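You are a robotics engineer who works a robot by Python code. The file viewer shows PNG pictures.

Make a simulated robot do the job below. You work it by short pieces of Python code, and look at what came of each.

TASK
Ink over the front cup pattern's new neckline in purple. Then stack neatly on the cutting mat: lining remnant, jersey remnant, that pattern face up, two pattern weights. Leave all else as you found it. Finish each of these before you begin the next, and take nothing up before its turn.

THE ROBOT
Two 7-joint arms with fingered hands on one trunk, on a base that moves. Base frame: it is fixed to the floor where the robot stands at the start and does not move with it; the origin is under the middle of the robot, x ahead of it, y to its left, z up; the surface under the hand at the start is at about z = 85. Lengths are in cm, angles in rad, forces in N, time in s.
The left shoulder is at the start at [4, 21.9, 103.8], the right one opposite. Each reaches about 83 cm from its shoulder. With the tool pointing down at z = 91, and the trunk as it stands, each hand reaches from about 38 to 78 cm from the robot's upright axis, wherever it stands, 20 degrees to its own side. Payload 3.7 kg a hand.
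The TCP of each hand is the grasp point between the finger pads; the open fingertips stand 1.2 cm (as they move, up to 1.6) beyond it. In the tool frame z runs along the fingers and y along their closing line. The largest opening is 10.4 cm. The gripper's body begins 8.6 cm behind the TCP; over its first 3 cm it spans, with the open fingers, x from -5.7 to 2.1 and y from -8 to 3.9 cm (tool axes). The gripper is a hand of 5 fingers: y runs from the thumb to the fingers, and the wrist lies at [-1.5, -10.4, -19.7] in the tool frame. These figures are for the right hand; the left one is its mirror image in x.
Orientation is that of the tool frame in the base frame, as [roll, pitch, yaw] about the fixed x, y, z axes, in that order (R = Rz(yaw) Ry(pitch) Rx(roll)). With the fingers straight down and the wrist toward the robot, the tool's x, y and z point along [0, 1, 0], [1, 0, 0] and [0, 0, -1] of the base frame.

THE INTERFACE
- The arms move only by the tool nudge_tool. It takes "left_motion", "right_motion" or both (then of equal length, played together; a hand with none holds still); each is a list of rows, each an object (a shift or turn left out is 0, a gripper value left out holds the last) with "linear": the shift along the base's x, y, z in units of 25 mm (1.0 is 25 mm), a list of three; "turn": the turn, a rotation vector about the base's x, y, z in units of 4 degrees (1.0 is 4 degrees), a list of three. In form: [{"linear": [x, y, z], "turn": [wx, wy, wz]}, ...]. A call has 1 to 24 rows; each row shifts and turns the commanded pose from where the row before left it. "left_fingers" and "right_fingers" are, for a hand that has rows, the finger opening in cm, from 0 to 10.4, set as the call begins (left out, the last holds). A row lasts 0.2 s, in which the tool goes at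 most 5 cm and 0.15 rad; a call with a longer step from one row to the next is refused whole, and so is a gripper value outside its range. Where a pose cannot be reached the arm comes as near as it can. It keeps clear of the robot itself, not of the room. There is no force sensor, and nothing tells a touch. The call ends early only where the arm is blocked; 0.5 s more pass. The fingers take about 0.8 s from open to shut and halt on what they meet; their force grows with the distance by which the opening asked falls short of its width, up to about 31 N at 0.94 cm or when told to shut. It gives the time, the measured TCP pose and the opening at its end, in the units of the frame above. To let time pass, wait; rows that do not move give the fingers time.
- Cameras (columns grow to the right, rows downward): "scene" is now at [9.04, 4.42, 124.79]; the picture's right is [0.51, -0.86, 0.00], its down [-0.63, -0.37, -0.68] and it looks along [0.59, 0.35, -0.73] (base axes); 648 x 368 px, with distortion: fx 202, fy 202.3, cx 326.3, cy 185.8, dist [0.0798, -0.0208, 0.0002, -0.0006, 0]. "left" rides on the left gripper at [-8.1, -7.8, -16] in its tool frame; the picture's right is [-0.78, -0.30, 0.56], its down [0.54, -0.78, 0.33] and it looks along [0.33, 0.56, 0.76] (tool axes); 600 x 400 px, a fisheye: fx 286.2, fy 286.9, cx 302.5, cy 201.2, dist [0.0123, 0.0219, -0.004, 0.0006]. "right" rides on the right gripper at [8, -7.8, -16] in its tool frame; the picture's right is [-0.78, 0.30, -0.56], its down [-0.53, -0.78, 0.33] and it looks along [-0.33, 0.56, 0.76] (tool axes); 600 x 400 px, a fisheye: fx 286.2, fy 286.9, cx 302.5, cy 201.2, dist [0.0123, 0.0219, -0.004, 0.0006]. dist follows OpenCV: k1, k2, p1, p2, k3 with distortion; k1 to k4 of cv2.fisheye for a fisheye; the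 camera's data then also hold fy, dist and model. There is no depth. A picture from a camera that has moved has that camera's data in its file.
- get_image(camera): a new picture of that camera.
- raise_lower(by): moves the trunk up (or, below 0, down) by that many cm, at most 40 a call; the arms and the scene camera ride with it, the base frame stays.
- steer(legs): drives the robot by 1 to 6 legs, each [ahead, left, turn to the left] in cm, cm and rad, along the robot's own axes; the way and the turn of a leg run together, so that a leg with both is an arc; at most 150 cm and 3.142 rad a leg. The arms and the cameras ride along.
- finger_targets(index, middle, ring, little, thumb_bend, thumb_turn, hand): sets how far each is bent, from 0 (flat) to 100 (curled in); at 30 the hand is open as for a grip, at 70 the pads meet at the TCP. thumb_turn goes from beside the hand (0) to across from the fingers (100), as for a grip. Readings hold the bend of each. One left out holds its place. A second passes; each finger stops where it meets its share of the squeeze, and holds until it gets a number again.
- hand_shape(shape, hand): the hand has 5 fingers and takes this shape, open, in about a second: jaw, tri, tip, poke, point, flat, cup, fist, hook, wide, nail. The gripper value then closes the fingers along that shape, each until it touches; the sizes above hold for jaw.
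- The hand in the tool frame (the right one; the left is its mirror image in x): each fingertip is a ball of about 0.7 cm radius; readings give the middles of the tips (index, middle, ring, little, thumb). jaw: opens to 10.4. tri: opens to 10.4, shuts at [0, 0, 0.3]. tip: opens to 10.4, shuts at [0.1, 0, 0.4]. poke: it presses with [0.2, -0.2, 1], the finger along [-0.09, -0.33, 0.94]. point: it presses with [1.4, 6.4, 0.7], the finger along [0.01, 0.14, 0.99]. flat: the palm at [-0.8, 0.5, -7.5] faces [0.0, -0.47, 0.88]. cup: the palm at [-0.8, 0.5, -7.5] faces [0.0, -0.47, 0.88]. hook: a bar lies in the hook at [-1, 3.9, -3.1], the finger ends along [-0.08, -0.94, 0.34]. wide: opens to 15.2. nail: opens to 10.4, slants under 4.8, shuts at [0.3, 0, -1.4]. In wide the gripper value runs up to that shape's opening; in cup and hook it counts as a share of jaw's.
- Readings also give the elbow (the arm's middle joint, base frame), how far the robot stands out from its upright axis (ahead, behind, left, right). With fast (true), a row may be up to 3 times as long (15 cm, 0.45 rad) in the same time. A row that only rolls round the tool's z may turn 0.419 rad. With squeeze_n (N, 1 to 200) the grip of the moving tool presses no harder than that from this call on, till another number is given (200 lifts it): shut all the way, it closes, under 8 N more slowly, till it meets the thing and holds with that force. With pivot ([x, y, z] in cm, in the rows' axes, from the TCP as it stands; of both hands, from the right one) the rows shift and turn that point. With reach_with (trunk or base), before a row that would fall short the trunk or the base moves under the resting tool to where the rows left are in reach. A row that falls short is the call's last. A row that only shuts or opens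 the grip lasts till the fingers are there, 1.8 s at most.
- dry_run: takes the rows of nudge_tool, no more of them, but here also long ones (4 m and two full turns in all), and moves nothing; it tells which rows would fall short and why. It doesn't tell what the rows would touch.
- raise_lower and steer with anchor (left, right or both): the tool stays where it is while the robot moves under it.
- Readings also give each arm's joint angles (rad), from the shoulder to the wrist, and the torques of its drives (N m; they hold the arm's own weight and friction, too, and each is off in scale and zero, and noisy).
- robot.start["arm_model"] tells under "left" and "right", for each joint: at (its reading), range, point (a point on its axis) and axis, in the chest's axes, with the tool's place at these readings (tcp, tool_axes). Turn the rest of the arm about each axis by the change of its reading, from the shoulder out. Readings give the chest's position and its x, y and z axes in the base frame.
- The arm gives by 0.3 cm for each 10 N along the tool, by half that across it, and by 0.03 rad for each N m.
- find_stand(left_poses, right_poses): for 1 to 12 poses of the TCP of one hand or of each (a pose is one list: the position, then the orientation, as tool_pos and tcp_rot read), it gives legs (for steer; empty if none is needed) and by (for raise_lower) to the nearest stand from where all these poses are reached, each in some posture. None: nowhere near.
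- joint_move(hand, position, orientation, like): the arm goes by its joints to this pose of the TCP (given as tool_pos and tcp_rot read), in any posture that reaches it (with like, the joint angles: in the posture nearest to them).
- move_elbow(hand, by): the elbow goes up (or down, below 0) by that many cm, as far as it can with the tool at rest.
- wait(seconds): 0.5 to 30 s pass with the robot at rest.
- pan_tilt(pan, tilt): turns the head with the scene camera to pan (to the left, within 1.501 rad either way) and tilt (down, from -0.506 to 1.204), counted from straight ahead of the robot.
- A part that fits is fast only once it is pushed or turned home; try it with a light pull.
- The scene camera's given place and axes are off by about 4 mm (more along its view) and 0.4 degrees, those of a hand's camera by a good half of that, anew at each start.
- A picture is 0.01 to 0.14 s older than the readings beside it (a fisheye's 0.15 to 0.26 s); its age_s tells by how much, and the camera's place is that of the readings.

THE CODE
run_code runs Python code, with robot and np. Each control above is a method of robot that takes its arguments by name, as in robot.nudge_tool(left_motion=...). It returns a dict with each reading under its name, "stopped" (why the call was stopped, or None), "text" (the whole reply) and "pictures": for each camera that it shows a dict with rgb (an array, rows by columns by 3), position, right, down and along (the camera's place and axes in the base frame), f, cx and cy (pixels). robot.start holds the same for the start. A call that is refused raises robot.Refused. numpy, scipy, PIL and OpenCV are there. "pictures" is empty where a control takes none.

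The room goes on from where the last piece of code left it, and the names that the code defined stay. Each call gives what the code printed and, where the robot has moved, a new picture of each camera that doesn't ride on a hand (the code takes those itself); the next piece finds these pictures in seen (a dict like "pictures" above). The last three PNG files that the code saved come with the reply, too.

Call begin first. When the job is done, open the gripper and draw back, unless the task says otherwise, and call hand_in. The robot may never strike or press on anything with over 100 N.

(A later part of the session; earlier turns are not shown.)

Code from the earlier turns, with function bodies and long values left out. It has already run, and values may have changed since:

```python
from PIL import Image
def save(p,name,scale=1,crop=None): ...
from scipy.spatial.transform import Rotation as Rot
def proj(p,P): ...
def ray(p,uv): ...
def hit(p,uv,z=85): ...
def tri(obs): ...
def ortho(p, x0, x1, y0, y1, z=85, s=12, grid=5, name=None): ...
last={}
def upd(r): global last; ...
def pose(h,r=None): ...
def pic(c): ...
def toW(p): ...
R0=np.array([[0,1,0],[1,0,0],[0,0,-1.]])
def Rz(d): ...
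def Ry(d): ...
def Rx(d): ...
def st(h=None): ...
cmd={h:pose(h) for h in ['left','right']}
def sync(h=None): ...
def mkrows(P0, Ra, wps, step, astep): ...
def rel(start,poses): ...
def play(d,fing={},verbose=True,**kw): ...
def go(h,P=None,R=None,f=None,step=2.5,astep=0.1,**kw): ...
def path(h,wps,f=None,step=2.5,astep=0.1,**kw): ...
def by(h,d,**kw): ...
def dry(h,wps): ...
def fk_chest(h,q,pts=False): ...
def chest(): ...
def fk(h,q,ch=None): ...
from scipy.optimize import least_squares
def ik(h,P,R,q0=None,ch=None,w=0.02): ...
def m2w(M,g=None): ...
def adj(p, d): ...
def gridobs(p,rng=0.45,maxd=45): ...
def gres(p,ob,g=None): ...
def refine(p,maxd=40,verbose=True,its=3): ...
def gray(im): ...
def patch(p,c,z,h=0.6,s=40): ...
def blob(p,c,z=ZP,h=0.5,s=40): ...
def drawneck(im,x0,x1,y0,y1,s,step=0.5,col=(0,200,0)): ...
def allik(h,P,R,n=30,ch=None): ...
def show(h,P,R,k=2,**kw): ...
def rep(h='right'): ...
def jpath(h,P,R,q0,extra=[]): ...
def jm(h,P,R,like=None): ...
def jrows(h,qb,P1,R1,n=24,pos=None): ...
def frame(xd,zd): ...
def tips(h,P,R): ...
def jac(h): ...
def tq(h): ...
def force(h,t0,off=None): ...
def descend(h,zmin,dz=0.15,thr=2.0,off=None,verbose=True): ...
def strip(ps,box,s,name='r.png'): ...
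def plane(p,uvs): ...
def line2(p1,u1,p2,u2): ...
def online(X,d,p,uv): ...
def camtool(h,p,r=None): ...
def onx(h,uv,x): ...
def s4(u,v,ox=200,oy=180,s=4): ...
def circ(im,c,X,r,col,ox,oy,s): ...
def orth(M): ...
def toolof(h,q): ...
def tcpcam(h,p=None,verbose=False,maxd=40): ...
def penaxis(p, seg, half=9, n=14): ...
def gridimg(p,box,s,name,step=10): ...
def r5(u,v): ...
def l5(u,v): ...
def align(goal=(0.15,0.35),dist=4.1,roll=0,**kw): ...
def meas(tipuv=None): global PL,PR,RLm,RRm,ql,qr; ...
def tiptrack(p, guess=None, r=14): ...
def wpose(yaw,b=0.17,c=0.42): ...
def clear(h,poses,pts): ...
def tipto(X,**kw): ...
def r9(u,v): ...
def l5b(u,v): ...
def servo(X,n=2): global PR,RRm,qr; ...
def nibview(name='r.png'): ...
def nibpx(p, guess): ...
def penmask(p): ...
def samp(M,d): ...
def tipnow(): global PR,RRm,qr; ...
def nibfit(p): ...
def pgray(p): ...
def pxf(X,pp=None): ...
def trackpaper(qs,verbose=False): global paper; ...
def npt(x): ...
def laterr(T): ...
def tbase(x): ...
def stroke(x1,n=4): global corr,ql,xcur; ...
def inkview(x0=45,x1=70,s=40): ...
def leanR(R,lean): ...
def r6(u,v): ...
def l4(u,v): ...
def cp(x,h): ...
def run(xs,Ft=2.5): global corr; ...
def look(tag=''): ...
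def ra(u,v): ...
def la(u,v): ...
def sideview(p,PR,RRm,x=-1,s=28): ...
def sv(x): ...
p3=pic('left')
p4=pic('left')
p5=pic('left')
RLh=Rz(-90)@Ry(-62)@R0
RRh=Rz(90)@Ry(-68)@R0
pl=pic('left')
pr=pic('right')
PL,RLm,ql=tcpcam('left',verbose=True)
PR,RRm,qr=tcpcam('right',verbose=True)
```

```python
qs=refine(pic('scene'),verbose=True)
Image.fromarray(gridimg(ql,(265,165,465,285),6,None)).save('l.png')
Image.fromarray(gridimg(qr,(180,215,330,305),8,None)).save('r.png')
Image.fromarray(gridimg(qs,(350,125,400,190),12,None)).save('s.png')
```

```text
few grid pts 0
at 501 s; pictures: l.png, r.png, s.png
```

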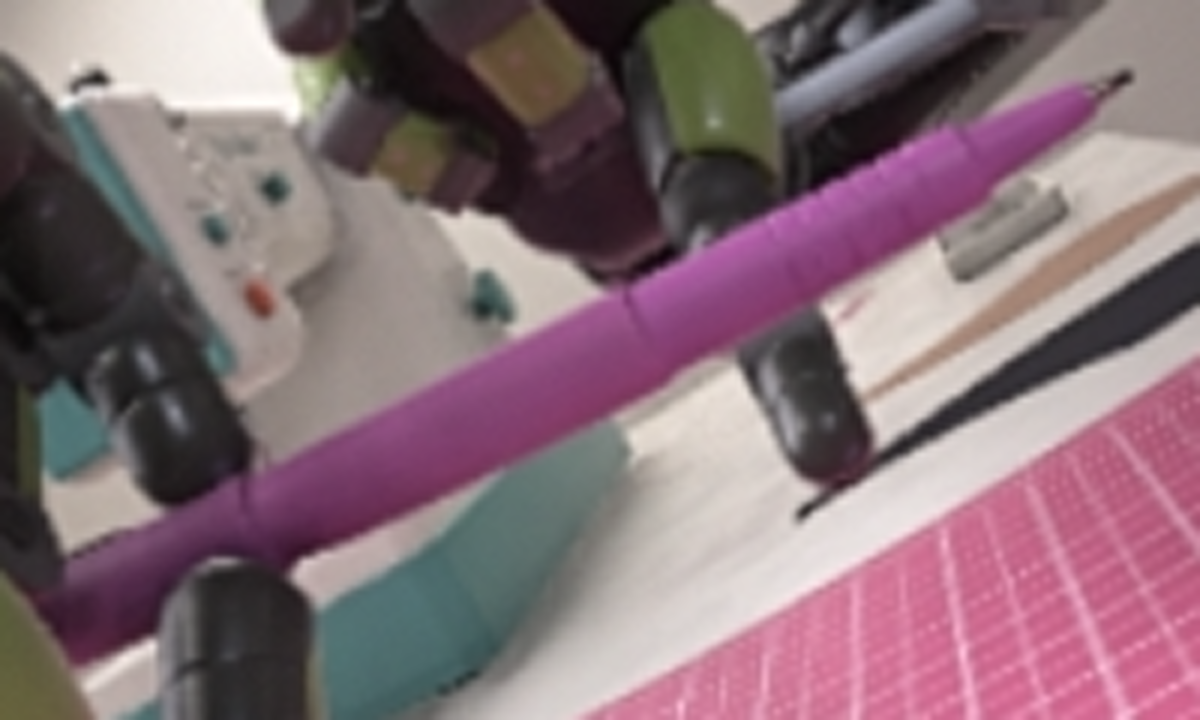

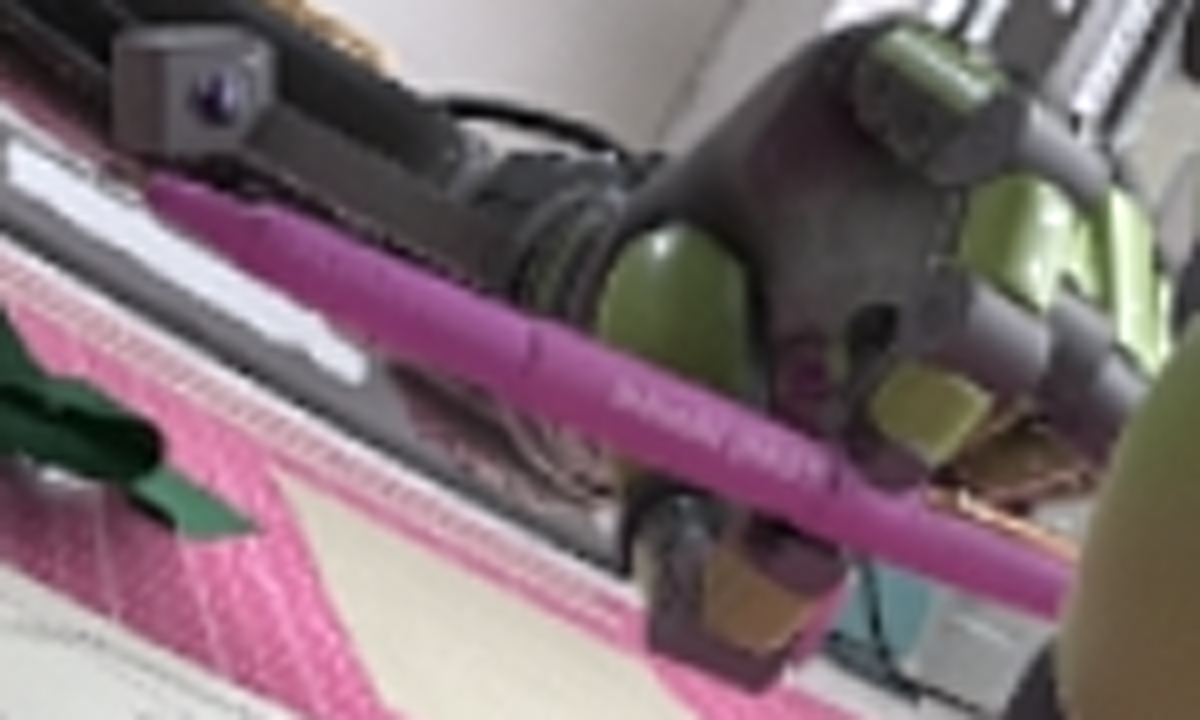

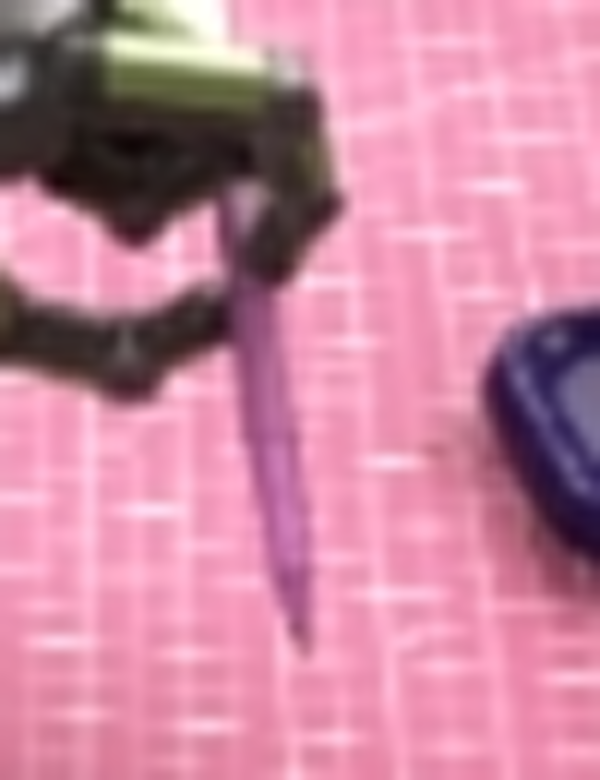

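```python
def px(box,s,uv): return np.array(box[:2])+(np.array(uv,float)+0.5)/s-0.5
obs=[(ql,px((265,165),6,(1132,74)),0,1),(ql,px((265,165),6,(975,162)),1.85,0.5),(ql,px((265,165),6,(648,338)),5.5,0.5),(ql,px((265,165),6,(258,525)),10.0,0.7),
     (qr,px((180,215),8,(252,242)),1.85,0.5),(qr,px((180,215),8,(528,362)),5.5,0.5),(qr,px((180,215),8,(828,492)),10.0,0.7),
     (qs,px((350,125),12,(304,655)),0,0.7),(qs,px((350,125),12,(252,310)),9.3,0.3)]
def penfit(obs,x0):
    def f(v):
        a=np.array([1,v[3],v[4]]); a/=np.linalg.norm(a)
        return np.concatenate([(proj(p,(v[:3]+a*t)[None])[0]-uv)*w for p,uv,t,w in obs])
    s=least_squares(f,x0); a=np.array([1,s.x[3],s.x[4]]); a/=np.linalg.norm(a); print(s.fun.round(1)); return s.x[:3],a
NP,AP=penfit(obs,[45.5,-7,95.5,0,0]); print(NP,AP)
print('in left tool',RLm.T@(NP-PL),RLm.T@AP, 'grip pt',RLm.T@(NP+10.4*AP-PL))
print(tips('left',PL,RLm))
```

```text
[-0.3  0.4 -0.3  0.1  0.1 -0.4  0.6 -0.2 -0.1 -0.1 -0.5 -0.  -0.4 -0.2 -0.5 -1.7 -0.2 -0.2]
[45.33 -7.37 94.37] [0.99 0.09 0.09]
in left tool [-10.59  -0.81   0.16] [ 0.99  0.04 -0.12] grip pt [-0.28 -0.42 -1.13]
[[55.55 -6.81 96.58]
 [56.83 -2.27 97.8 ]
 [58.42 -1.58 97.89]
 [59.62 -1.1  98.01]
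 [55.62 -5.78 94.78]]
at 501 s; pictures: none, as the robot has not moved
```

```python
NL,AL=RLm.T@(NP-PL),RLm.T@AP
by('left',[0,0,3])
for i in range(3): upd(robot.finger_targets(little=5,hand='right'))
rep('right')
def penW():
    global PL,RLm,ql
    PL,RLm,ql=tcpcam('left'); return PL+RLm@NL,RLm@AL
NP,AP=penW(); print(NP,AP)
RH=frame(-AP,RRh[:,2]); print(RH)
def rpos(nib): return NP-RH@np.array(nib,float)
go('right',rpos([5.0,-1.2,4.0]),RH,step=1.5)
PR,RRm,qr=tcpcam('right'); NP,AP=penW(); print('nib in right',RRm.T@(NP-PR),RRm.T@AP)
strip([ql,qr],(150,100,480,350),2.5)
```

```text
left at [55.87 -7.56 97.97] err [-0.13 -0.06 -0.03] aerr [-0.2   0.06 -0.17] w 0.72 t 502.0
w 9.15 bend [46.0, 100.0, 45.0, 21.0, 16.0, 98.0] tips [[0.71, 3.95, 0.46], [-0.86, -0.72, -5.81], [-2.63, 3.95, 0.01], [-4.87, 6.55, -2.78], [-0.13, -6.69, -0.27]] tq [13.72, 3.14, 7.83, 0.82, 1.07, 0.19, 0.04]
[45.37 -7.4  97.42] [0.99 0.09 0.09]
[[-0.99 -0.12 -0.05]
 [-0.09  0.37  0.92]
 [-0.09  0.92 -0.38]]
right at [ 50.38 -10.21 100.42] err [-0.   -0.02 -0.08] aerr [ 0.06 -0.06  0.21] w 9.15 t 507.4
nib in right [ 5.24 -0.92  3.75] [-1.  0. -0.]
at 507 s; pictures: scene, r.png
```

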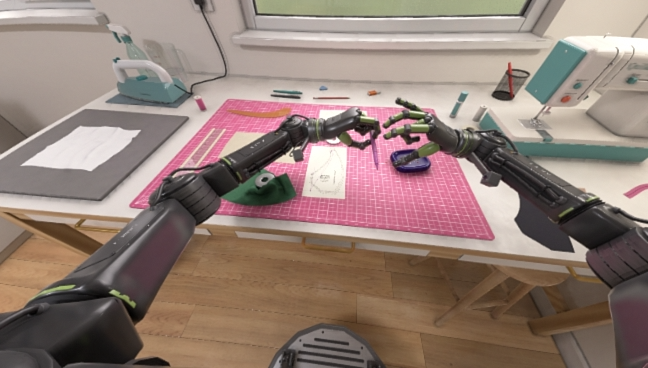

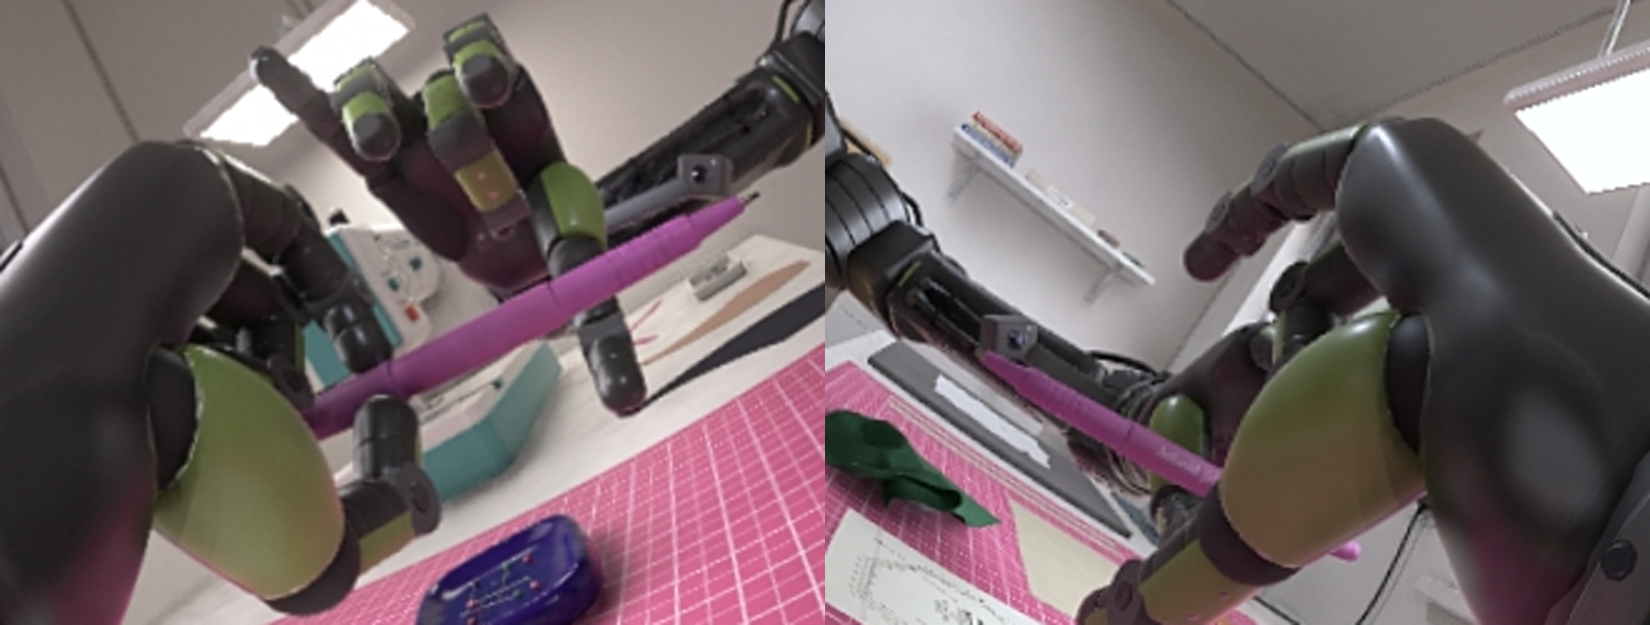

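```python
def rto(nib,step=0.8):
    global PR,RRm,qr,NP,AP
    cur=RRm.T@(NP-PR); d=RRm@(cur-np.array(nib,float)); by('right',d,step=step,verbose=False)
    PR,RRm,qr=tcpcam('right'); NP,AP=penW(); print('nib in right',RRm.T@(NP-PR),RRm.T@AP,'lw',last['left_grip_width'])
def hview():
    a=gridimg(ql,(250,130,470,290),4,None); b=gridimg(qr,(140,160,360,320),4,None)
    for t in (0,1.85,5.5,10):
        circ(a,ql,NP+AP*t,0.1,(0,255,255),250,130,4); circ(b,qr,NP+AP*t,0.1,(0,255,255),140,160,4)
    Image.fromarray(np.hstack([a,b])).save('r.png')
rto([5.0,0.2,-1.2]); hview(); save(pic('scene'),'s.png',8,(330,90,450,180))
```

```text
nib in right [ 5.03  0.11 -1.12] [-1. -0. -0.] lw 0.72
at 509 s; pictures: scene, r.png, s.png
```

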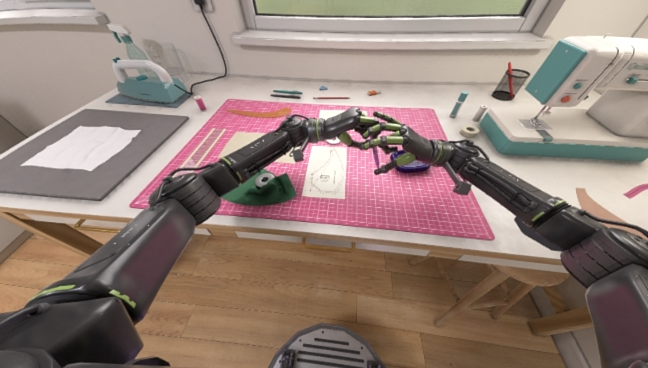

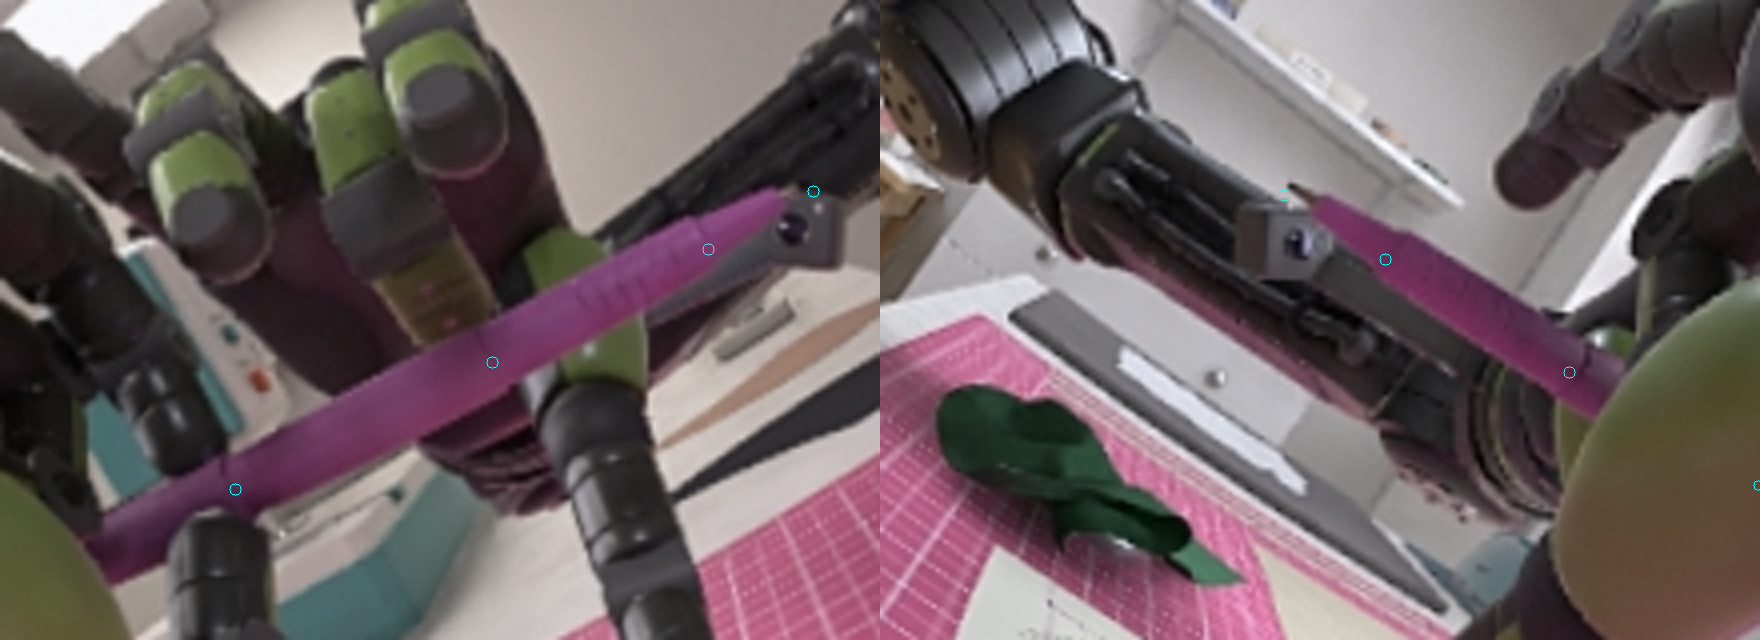

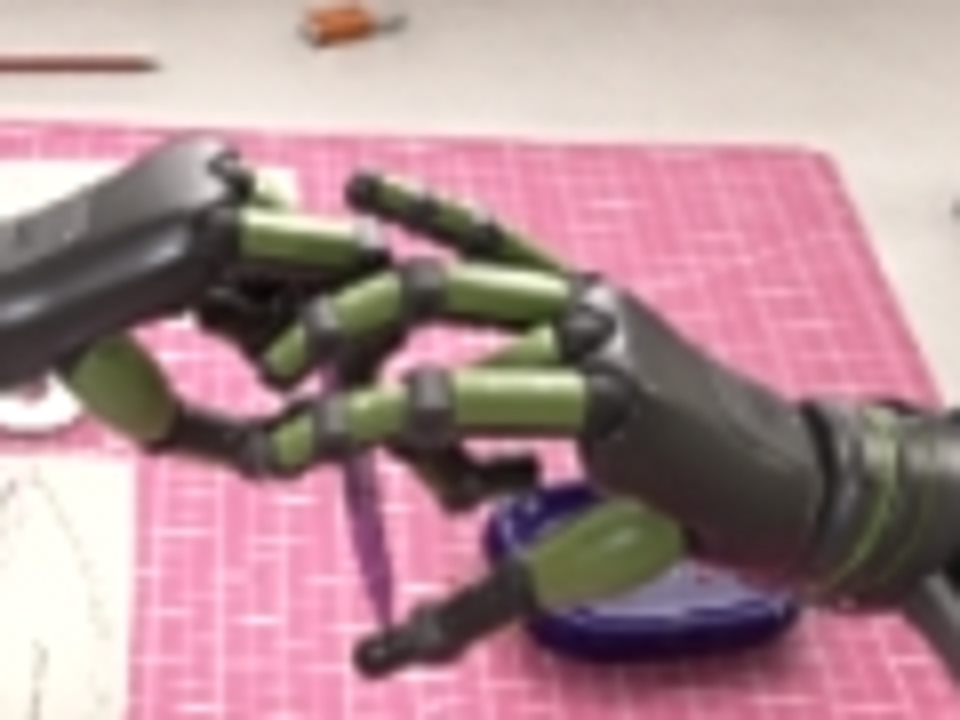

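```python
obs=[(ql,px((250,130),4,(808,180)),0,1),(ql,px((250,130),4,(703,240)),1.85,0.5),(ql,px((250,130),4,(488,352)),5.5,0.5),(ql,px((250,130),4,(230,480)),10.0,0.7),
     (qr,px((140,160),4,(1287-880,186)),0,1),(qr,px((140,160),4,(1390-880,253)),1.85,0.5),(qr,px((140,160),4,(1580-880,364)),5.5,0.5)]
N2,A2=penfit(obs,np.r_[NP,AP[1:]]); print(N2-NP,A2-AP, RRm.T@(N2-PR), RRm.T@A2, 'grip',RLm.T@(N2+10.4*A2-PL))
# keep depth from model, take the rest
dN=N2-NP; dN[1]=0; NL=RLm.T@(NP+dN-PL); NP,AP=penW()
rto([5.0,0.35,-2.2],step=0.4)
upd(robot.finger_targets(index=68,ring=68,hand='right')); rep('right')
PR,RRm,qr=tcpcam('right'); NP,AP=penW(); hview(); save(pic('scene'),'s.png',8,(330,90,450,180))
```

```text
[ 0.2  0.3 -0.1 -0.1 -0.2  0.1  0.3 -0.2  0.5  0.   0.  -0.3 -0.7  0. ]
[-0.01  0.12  0.17] [ 0.   -0.02  0.  ] [ 5.01  0.31 -1.07] [-1.   -0.01 -0.03] grip [-0.27 -0.22 -1.1 ]
nib in right [ 4.95  0.35 -2.11] [-1. -0. -0.] lw 0.72
w 6.31 bend [68.0, 100.0, 68.0, 5.0, 15.0, 98.0] tips [[0.64, 0.99, 0.41], [-0.86, -0.72, -5.81], [-2.71, 1.01, 0.02], [-5.21, 7.44, -3.31], [-0.13, -6.69, -0.27]] tq [14.88, 1.5, 7.87, 1.29, 1.01, 0.14, 0.04]
at 512 s; pictures: scene, r.png, s.png
```

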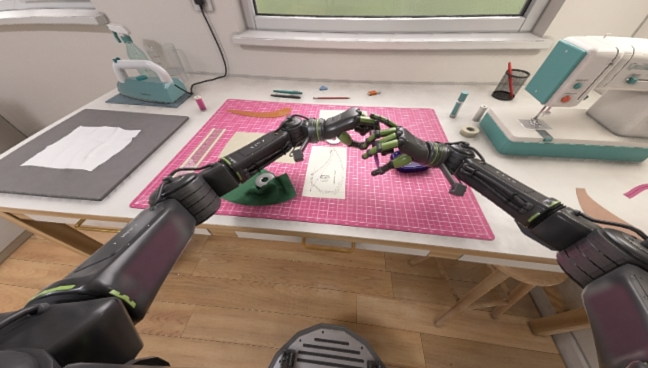

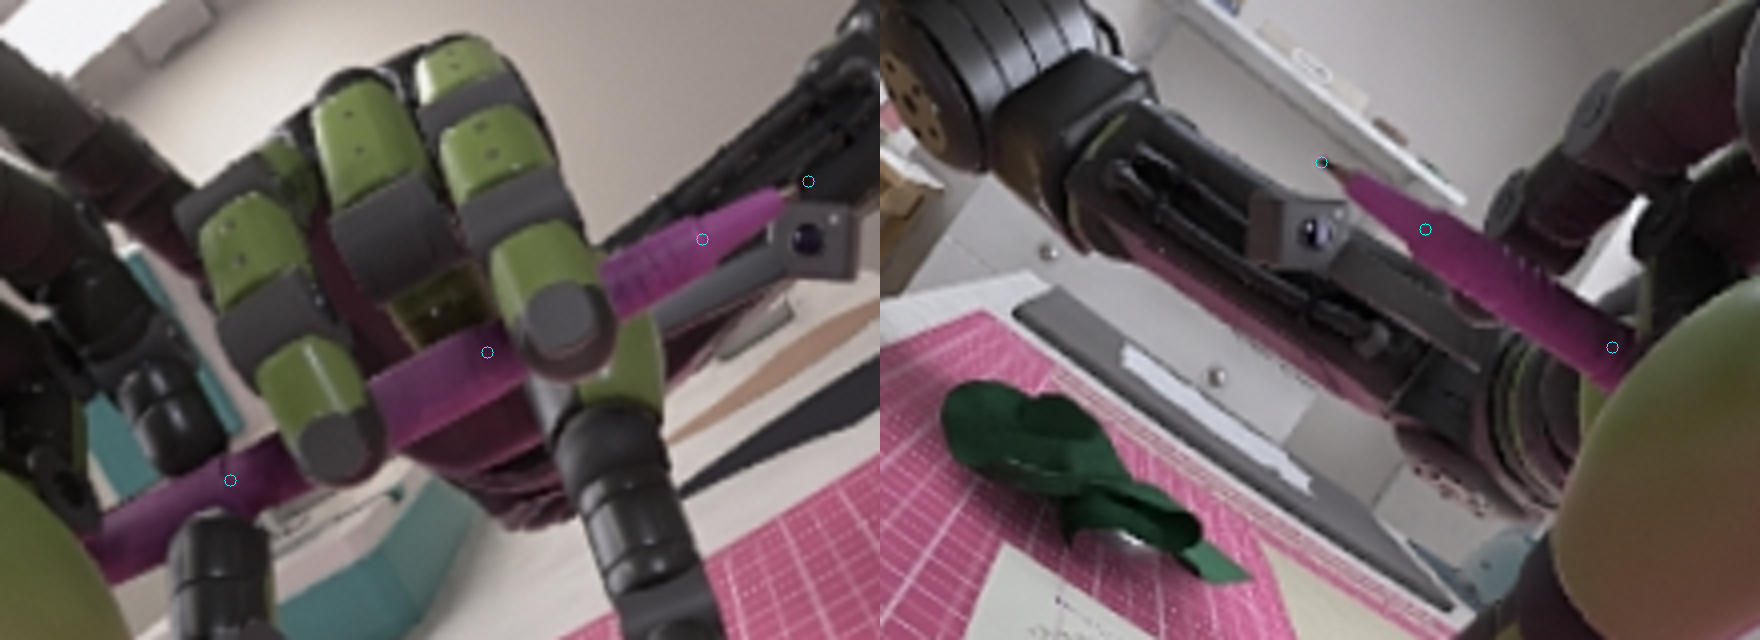

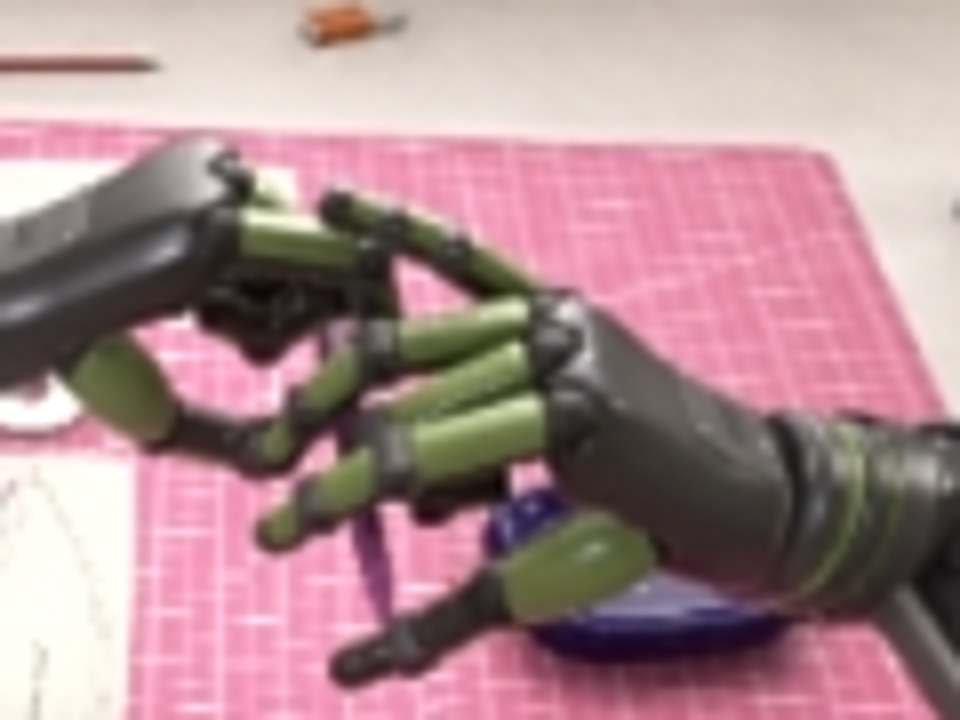

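```python
ims=[]
rto([5.0,0.4,-2.45],step=0.4); ims.append((ql,qr))
upd(robot.finger_targets(index=75,ring=75,hand='right')); rep('right')
PR,RRm,qr=tcpcam('right'); NP,AP=penW(); hview(); save(pic('scene'),'s.png',8,(330,90,450,180)); rep('left')
```

```text
nib in right [ 5.02  0.45 -2.38] [-1. -0. -0.] lw 0.72
w 4.89 bend [75.0, 100.0, 75.0, 5.0, 14.0, 99.0] tips [[0.63, -0.43, -0.36], [-0.86, -0.72, -5.81], [-2.6, -0.44, -0.91], [-5.21, 7.44, -3.31], [-0.13, -6.69, -0.27]] tq [14.63, 1.36, 7.8, 1.44, 0.98, 0.14, 0.04]
w 0.72 bend [75.0, 100.0, 100.0, 100.0, 50.0, 100.0] tips [[-0.47, 1.06, -1.37], [0.9, -0.17, -5.96], [2.49, -0.41, -6.61], [3.69, -0.53, -7.09], [-0.31, -1.2, -1.44]] tq [17.58, -0.98, 5.42, 3.61, 0.99, 0.0, 0.01]
at 514 s; pictures: scene, r.png, s.png
```

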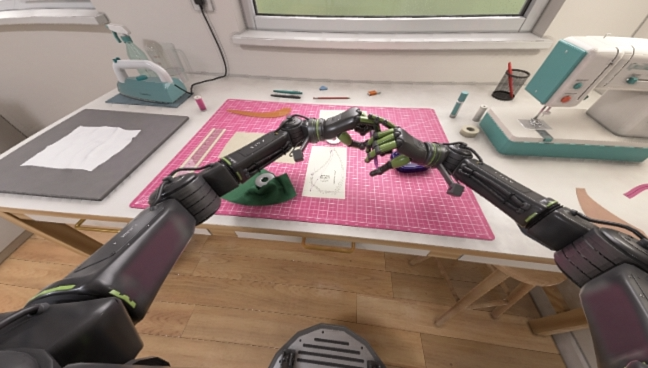

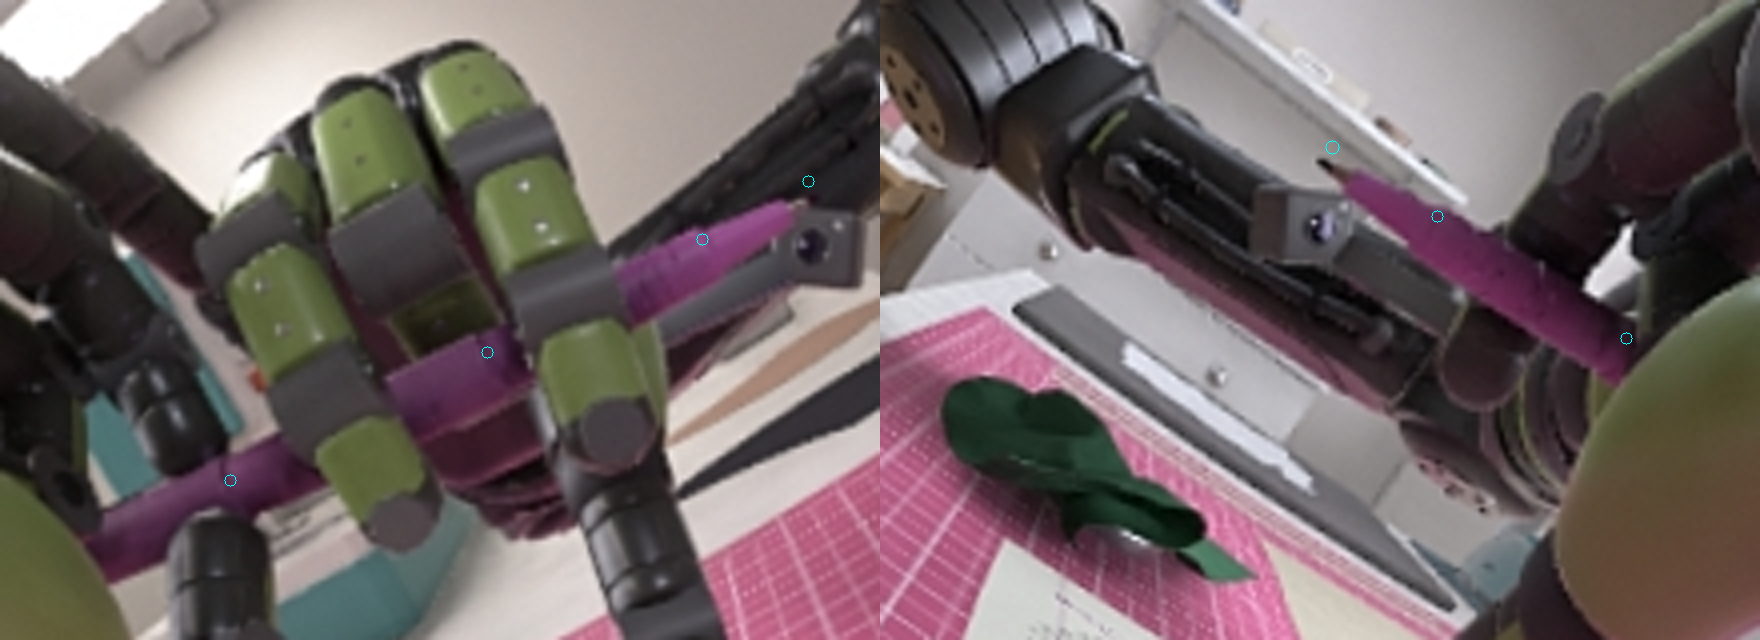

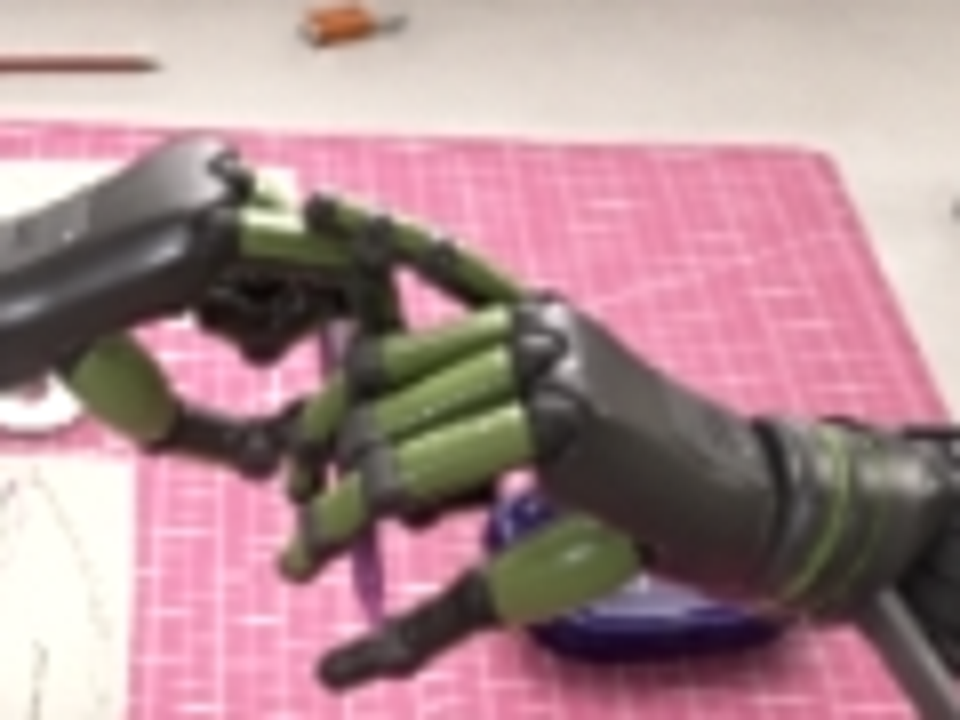

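```python
upd(robot.finger_targets(index=80,ring=78,hand='right')); rep('right')
PR,RRm,qr=tcpcam('right'); NP,AP=penW(); hview(); rep('left')
```

```text
w 4.25 bend [80.0, 100.0, 78.0, 5.0, 15.0, 99.0] tips [[0.51, -1.24, -1.45], [-0.98, -0.78, -5.79], [-2.56, -0.89, -1.62], [-5.1, 7.41, -3.43], [-0.13, -6.69, -0.27]] tq [15.11, 2.89, 7.93, 0.98, 0.96, -0.08, -0.01]
w 0.69 bend [75.0, 100.0, 100.0, 100.0, 50.0, 100.0] tips [[-0.47, 1.06, -1.37], [0.9, -0.17, -5.96], [2.49, -0.41, -6.61], [3.69, -0.53, -7.09], [-0.31, -1.2, -1.44]] tq [17.92, 0.15, 5.29, 3.26, 1.05, 0.19, -0.01]
at 516 s; pictures: scene, r.png
```

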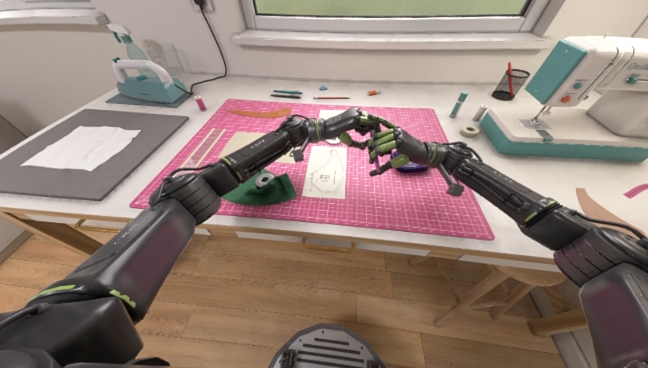

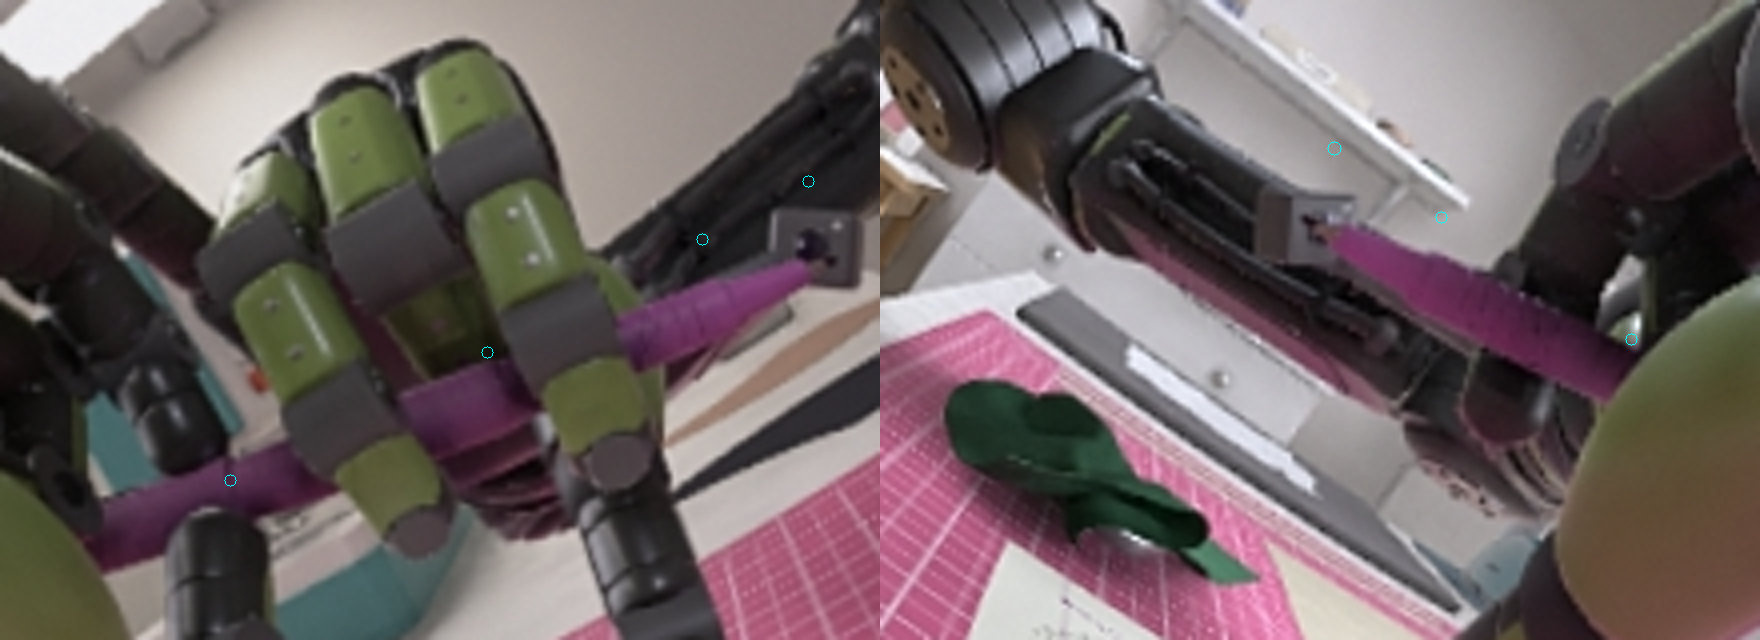

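```python
by('right',RRm@np.array([0,0.5,0.05]),verbose=False); rep('right'); rep('left')
PR,RRm,qr=tcpcam('right'); NP,AP=penW(); print(RRm.T@(NP-PR)); hview(); im1=Image.open('r.png').copy(); im1.save('a.png')
upd(robot.finger_targets(index=83,ring=81,hand='right')); rep('right')
PR,RRm,qr=tcpcam('right'); NP,AP=penW(); hview(); rep('left')
```

```text
w 4.41 bend [80.0, 99.0, 78.0, 5.0, 15.0, 99.0] tips [[0.55, -0.98, -1.43], [-0.73, -0.88, -5.57], [-2.44, -0.97, -1.53], [-5.1, 7.41, -3.43], [-0.13, -6.69, -0.27]] tq [15.75, 1.63, 8.62, 1.22, 1.3, 0.34, -0.02]
w 0.69 bend [74.0, 100.0, 100.0, 100.0, 50.0, 100.0] tips [[-0.35, 1.01, -1.3], [0.9, -0.17, -5.96], [2.49, -0.41, -6.61], [3.69, -0.53, -7.09], [-0.26, -1.11, -1.6]] tq [17.44, 0.16, 4.86, 2.28, 0.7, -0.19, -0.06]
[ 4.96  0.02 -2.52]
w 3.89 bend [85.0, 100.0, 80.0, 5.0, 22.0, 100.0] tips [[0.23, -1.82, -2.41], [-0.72, -0.93, -6.01], [-2.47, -1.37, -2.06], [-5.1, 7.41, -3.43], [-0.13, -6.69, -0.27]] tq [14.66, 2.11, 8.34, 1.62, 1.11, 0.09, -0.06]
w 0.69 bend [75.0, 100.0, 100.0, 100.0, 50.0, 100.0] tips [[-0.39, 0.99, -1.39], [0.9, -0.17, -5.96], [2.49, -0.41, -6.61], [3.69, -0.53, -7.09], [-0.32, -1.16, -1.48]] tq [17.51, -0.4, 5.18, 2.96, 0.87, 0.04, -0.07]
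at 518 s; pictures: scene, a.png, r.png
```

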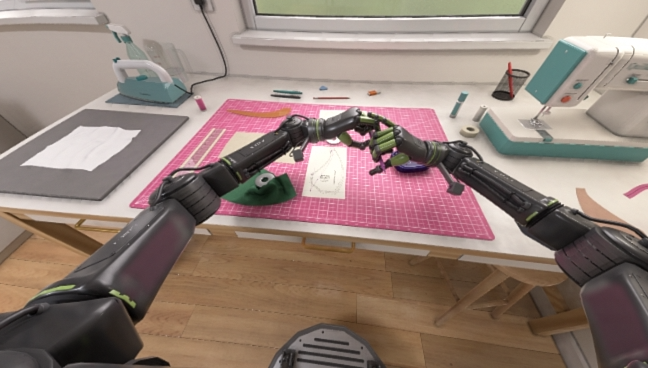

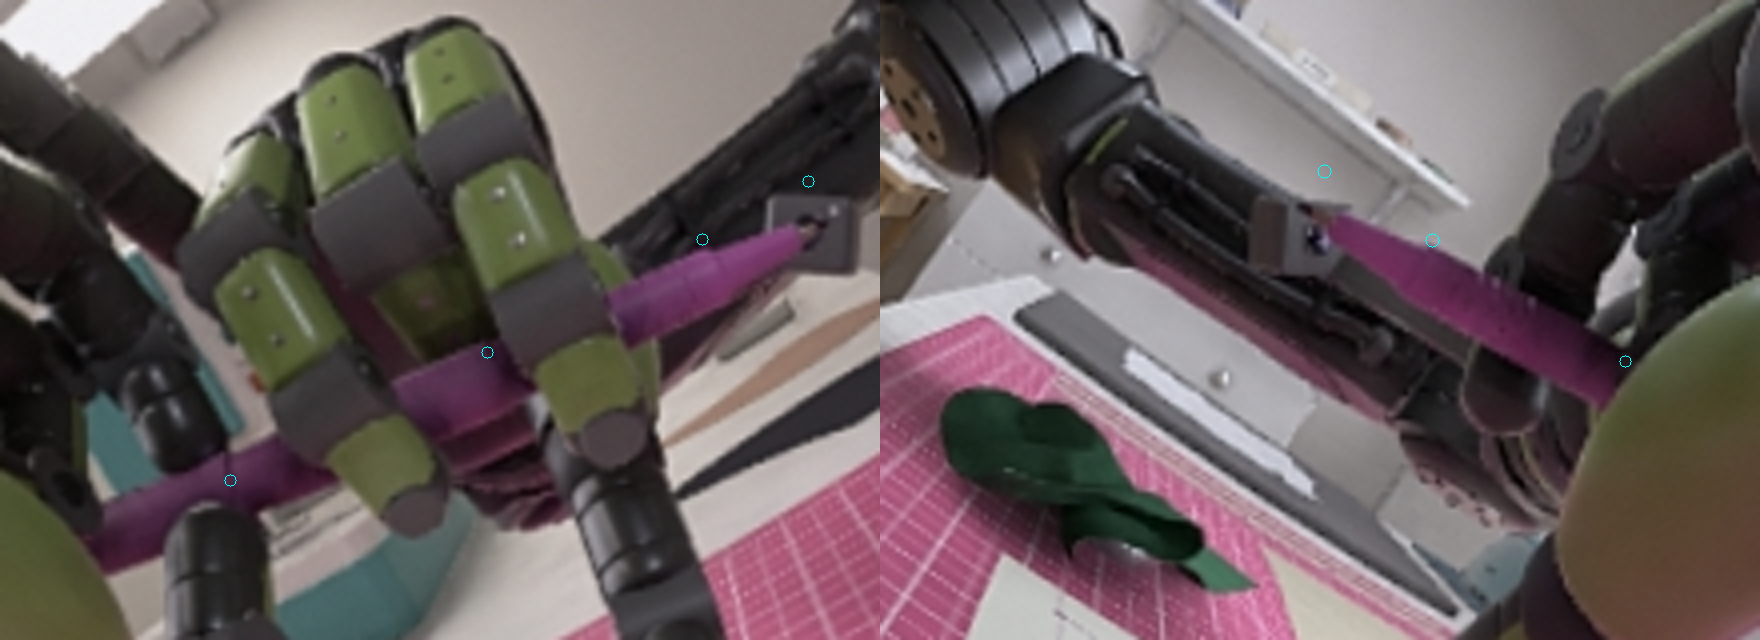

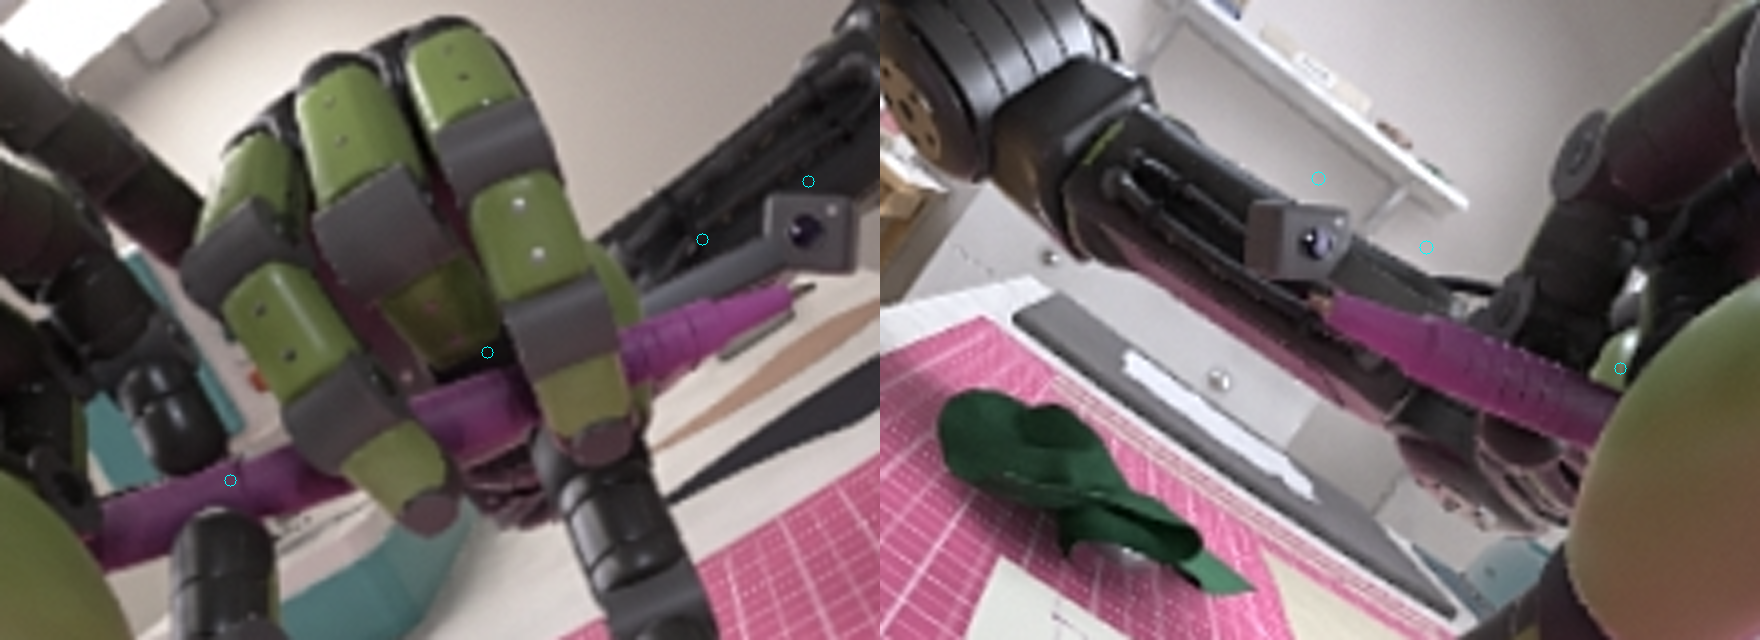

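```python
tl0,tr0=tq('left'),tq('right')
by('right',RRm@np.array([0,0.4,0.15]),verbose=False); rep('right')
upd(robot.finger_targets(index=86,ring=84,hand='right')); rep('right')
PR,RRm,qr=tcpcam('right'); NP,AP=penW(); print(RRm.T@(NP-PR)); hview(); rep('left')
```

```text
w 4.35 bend [82.0, 100.0, 80.0, 5.0, 23.0, 100.0] tips [[0.61, -1.29, -1.85], [-0.69, -0.92, -5.79], [-2.32, -1.4, -1.89], [-5.1, 7.41, -3.43], [-0.13, -6.69, -0.27]] tq [16.14, 1.59, 8.8, 0.98, 1.39, 0.0, -0.06]
w 4.25 bend [86.0, 98.0, 84.0, 5.0, 23.0, 100.0] tips [[0.4, -1.71, -2.94], [-0.78, -1.01, -5.48], [-2.37, -1.44, -2.94], [-5.1, 7.41, -3.43], [-0.13, -6.69, -0.27]] tq [14.91, 1.63, 7.48, 0.75, 0.78, 0.1, 0.07]
[ 5.12 -0.52 -2.64]
w 0.68 bend [75.0, 100.0, 100.0, 100.0, 50.0, 100.0] tips [[-0.39, 0.99, -1.39], [0.9, -0.17, -5.96], [2.49, -0.41, -6.61], [3.69, -0.53, -7.09], [-0.36, -1.19, -1.49]] tq [18.02, -0.95, 5.81, 3.38, 1.17, 0.16, -0.04]
at 520 s; pictures: scene, r.png
```

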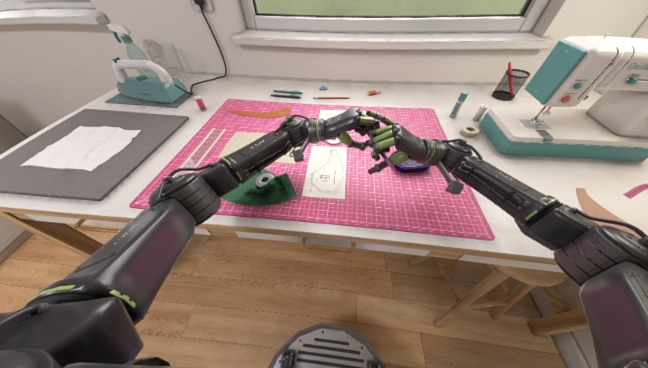

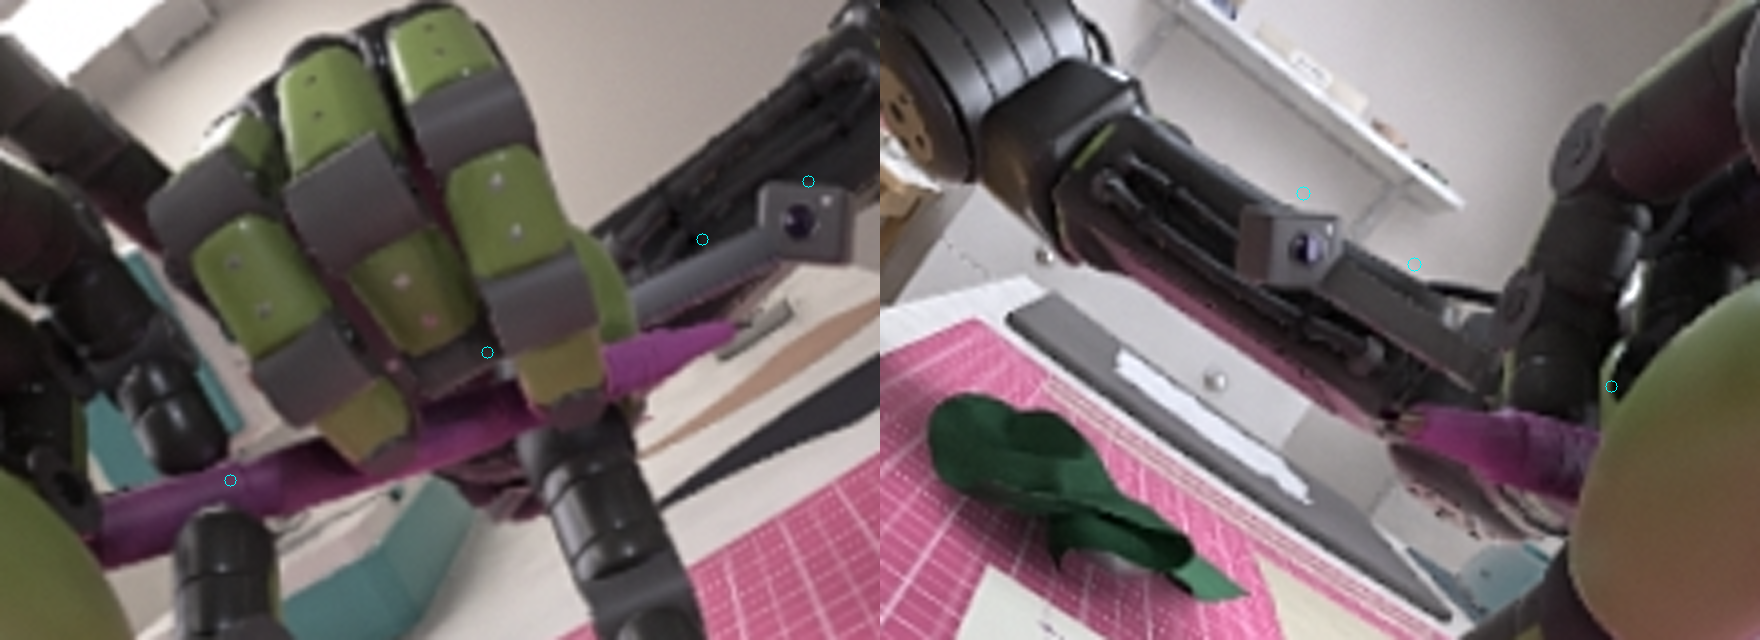

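```python
Image.fromarray(gridimg(ql,(270,180,460,280),7,None)).save('l.png')
Image.fromarray(gridimg(qr,(250,220,340,310),10,None)).save('r.png')
save(pic('scene'),'s.png',8,(330,90,450,180))
```

```text
at 520 s; pictures: l.png, r.png, s.png
```

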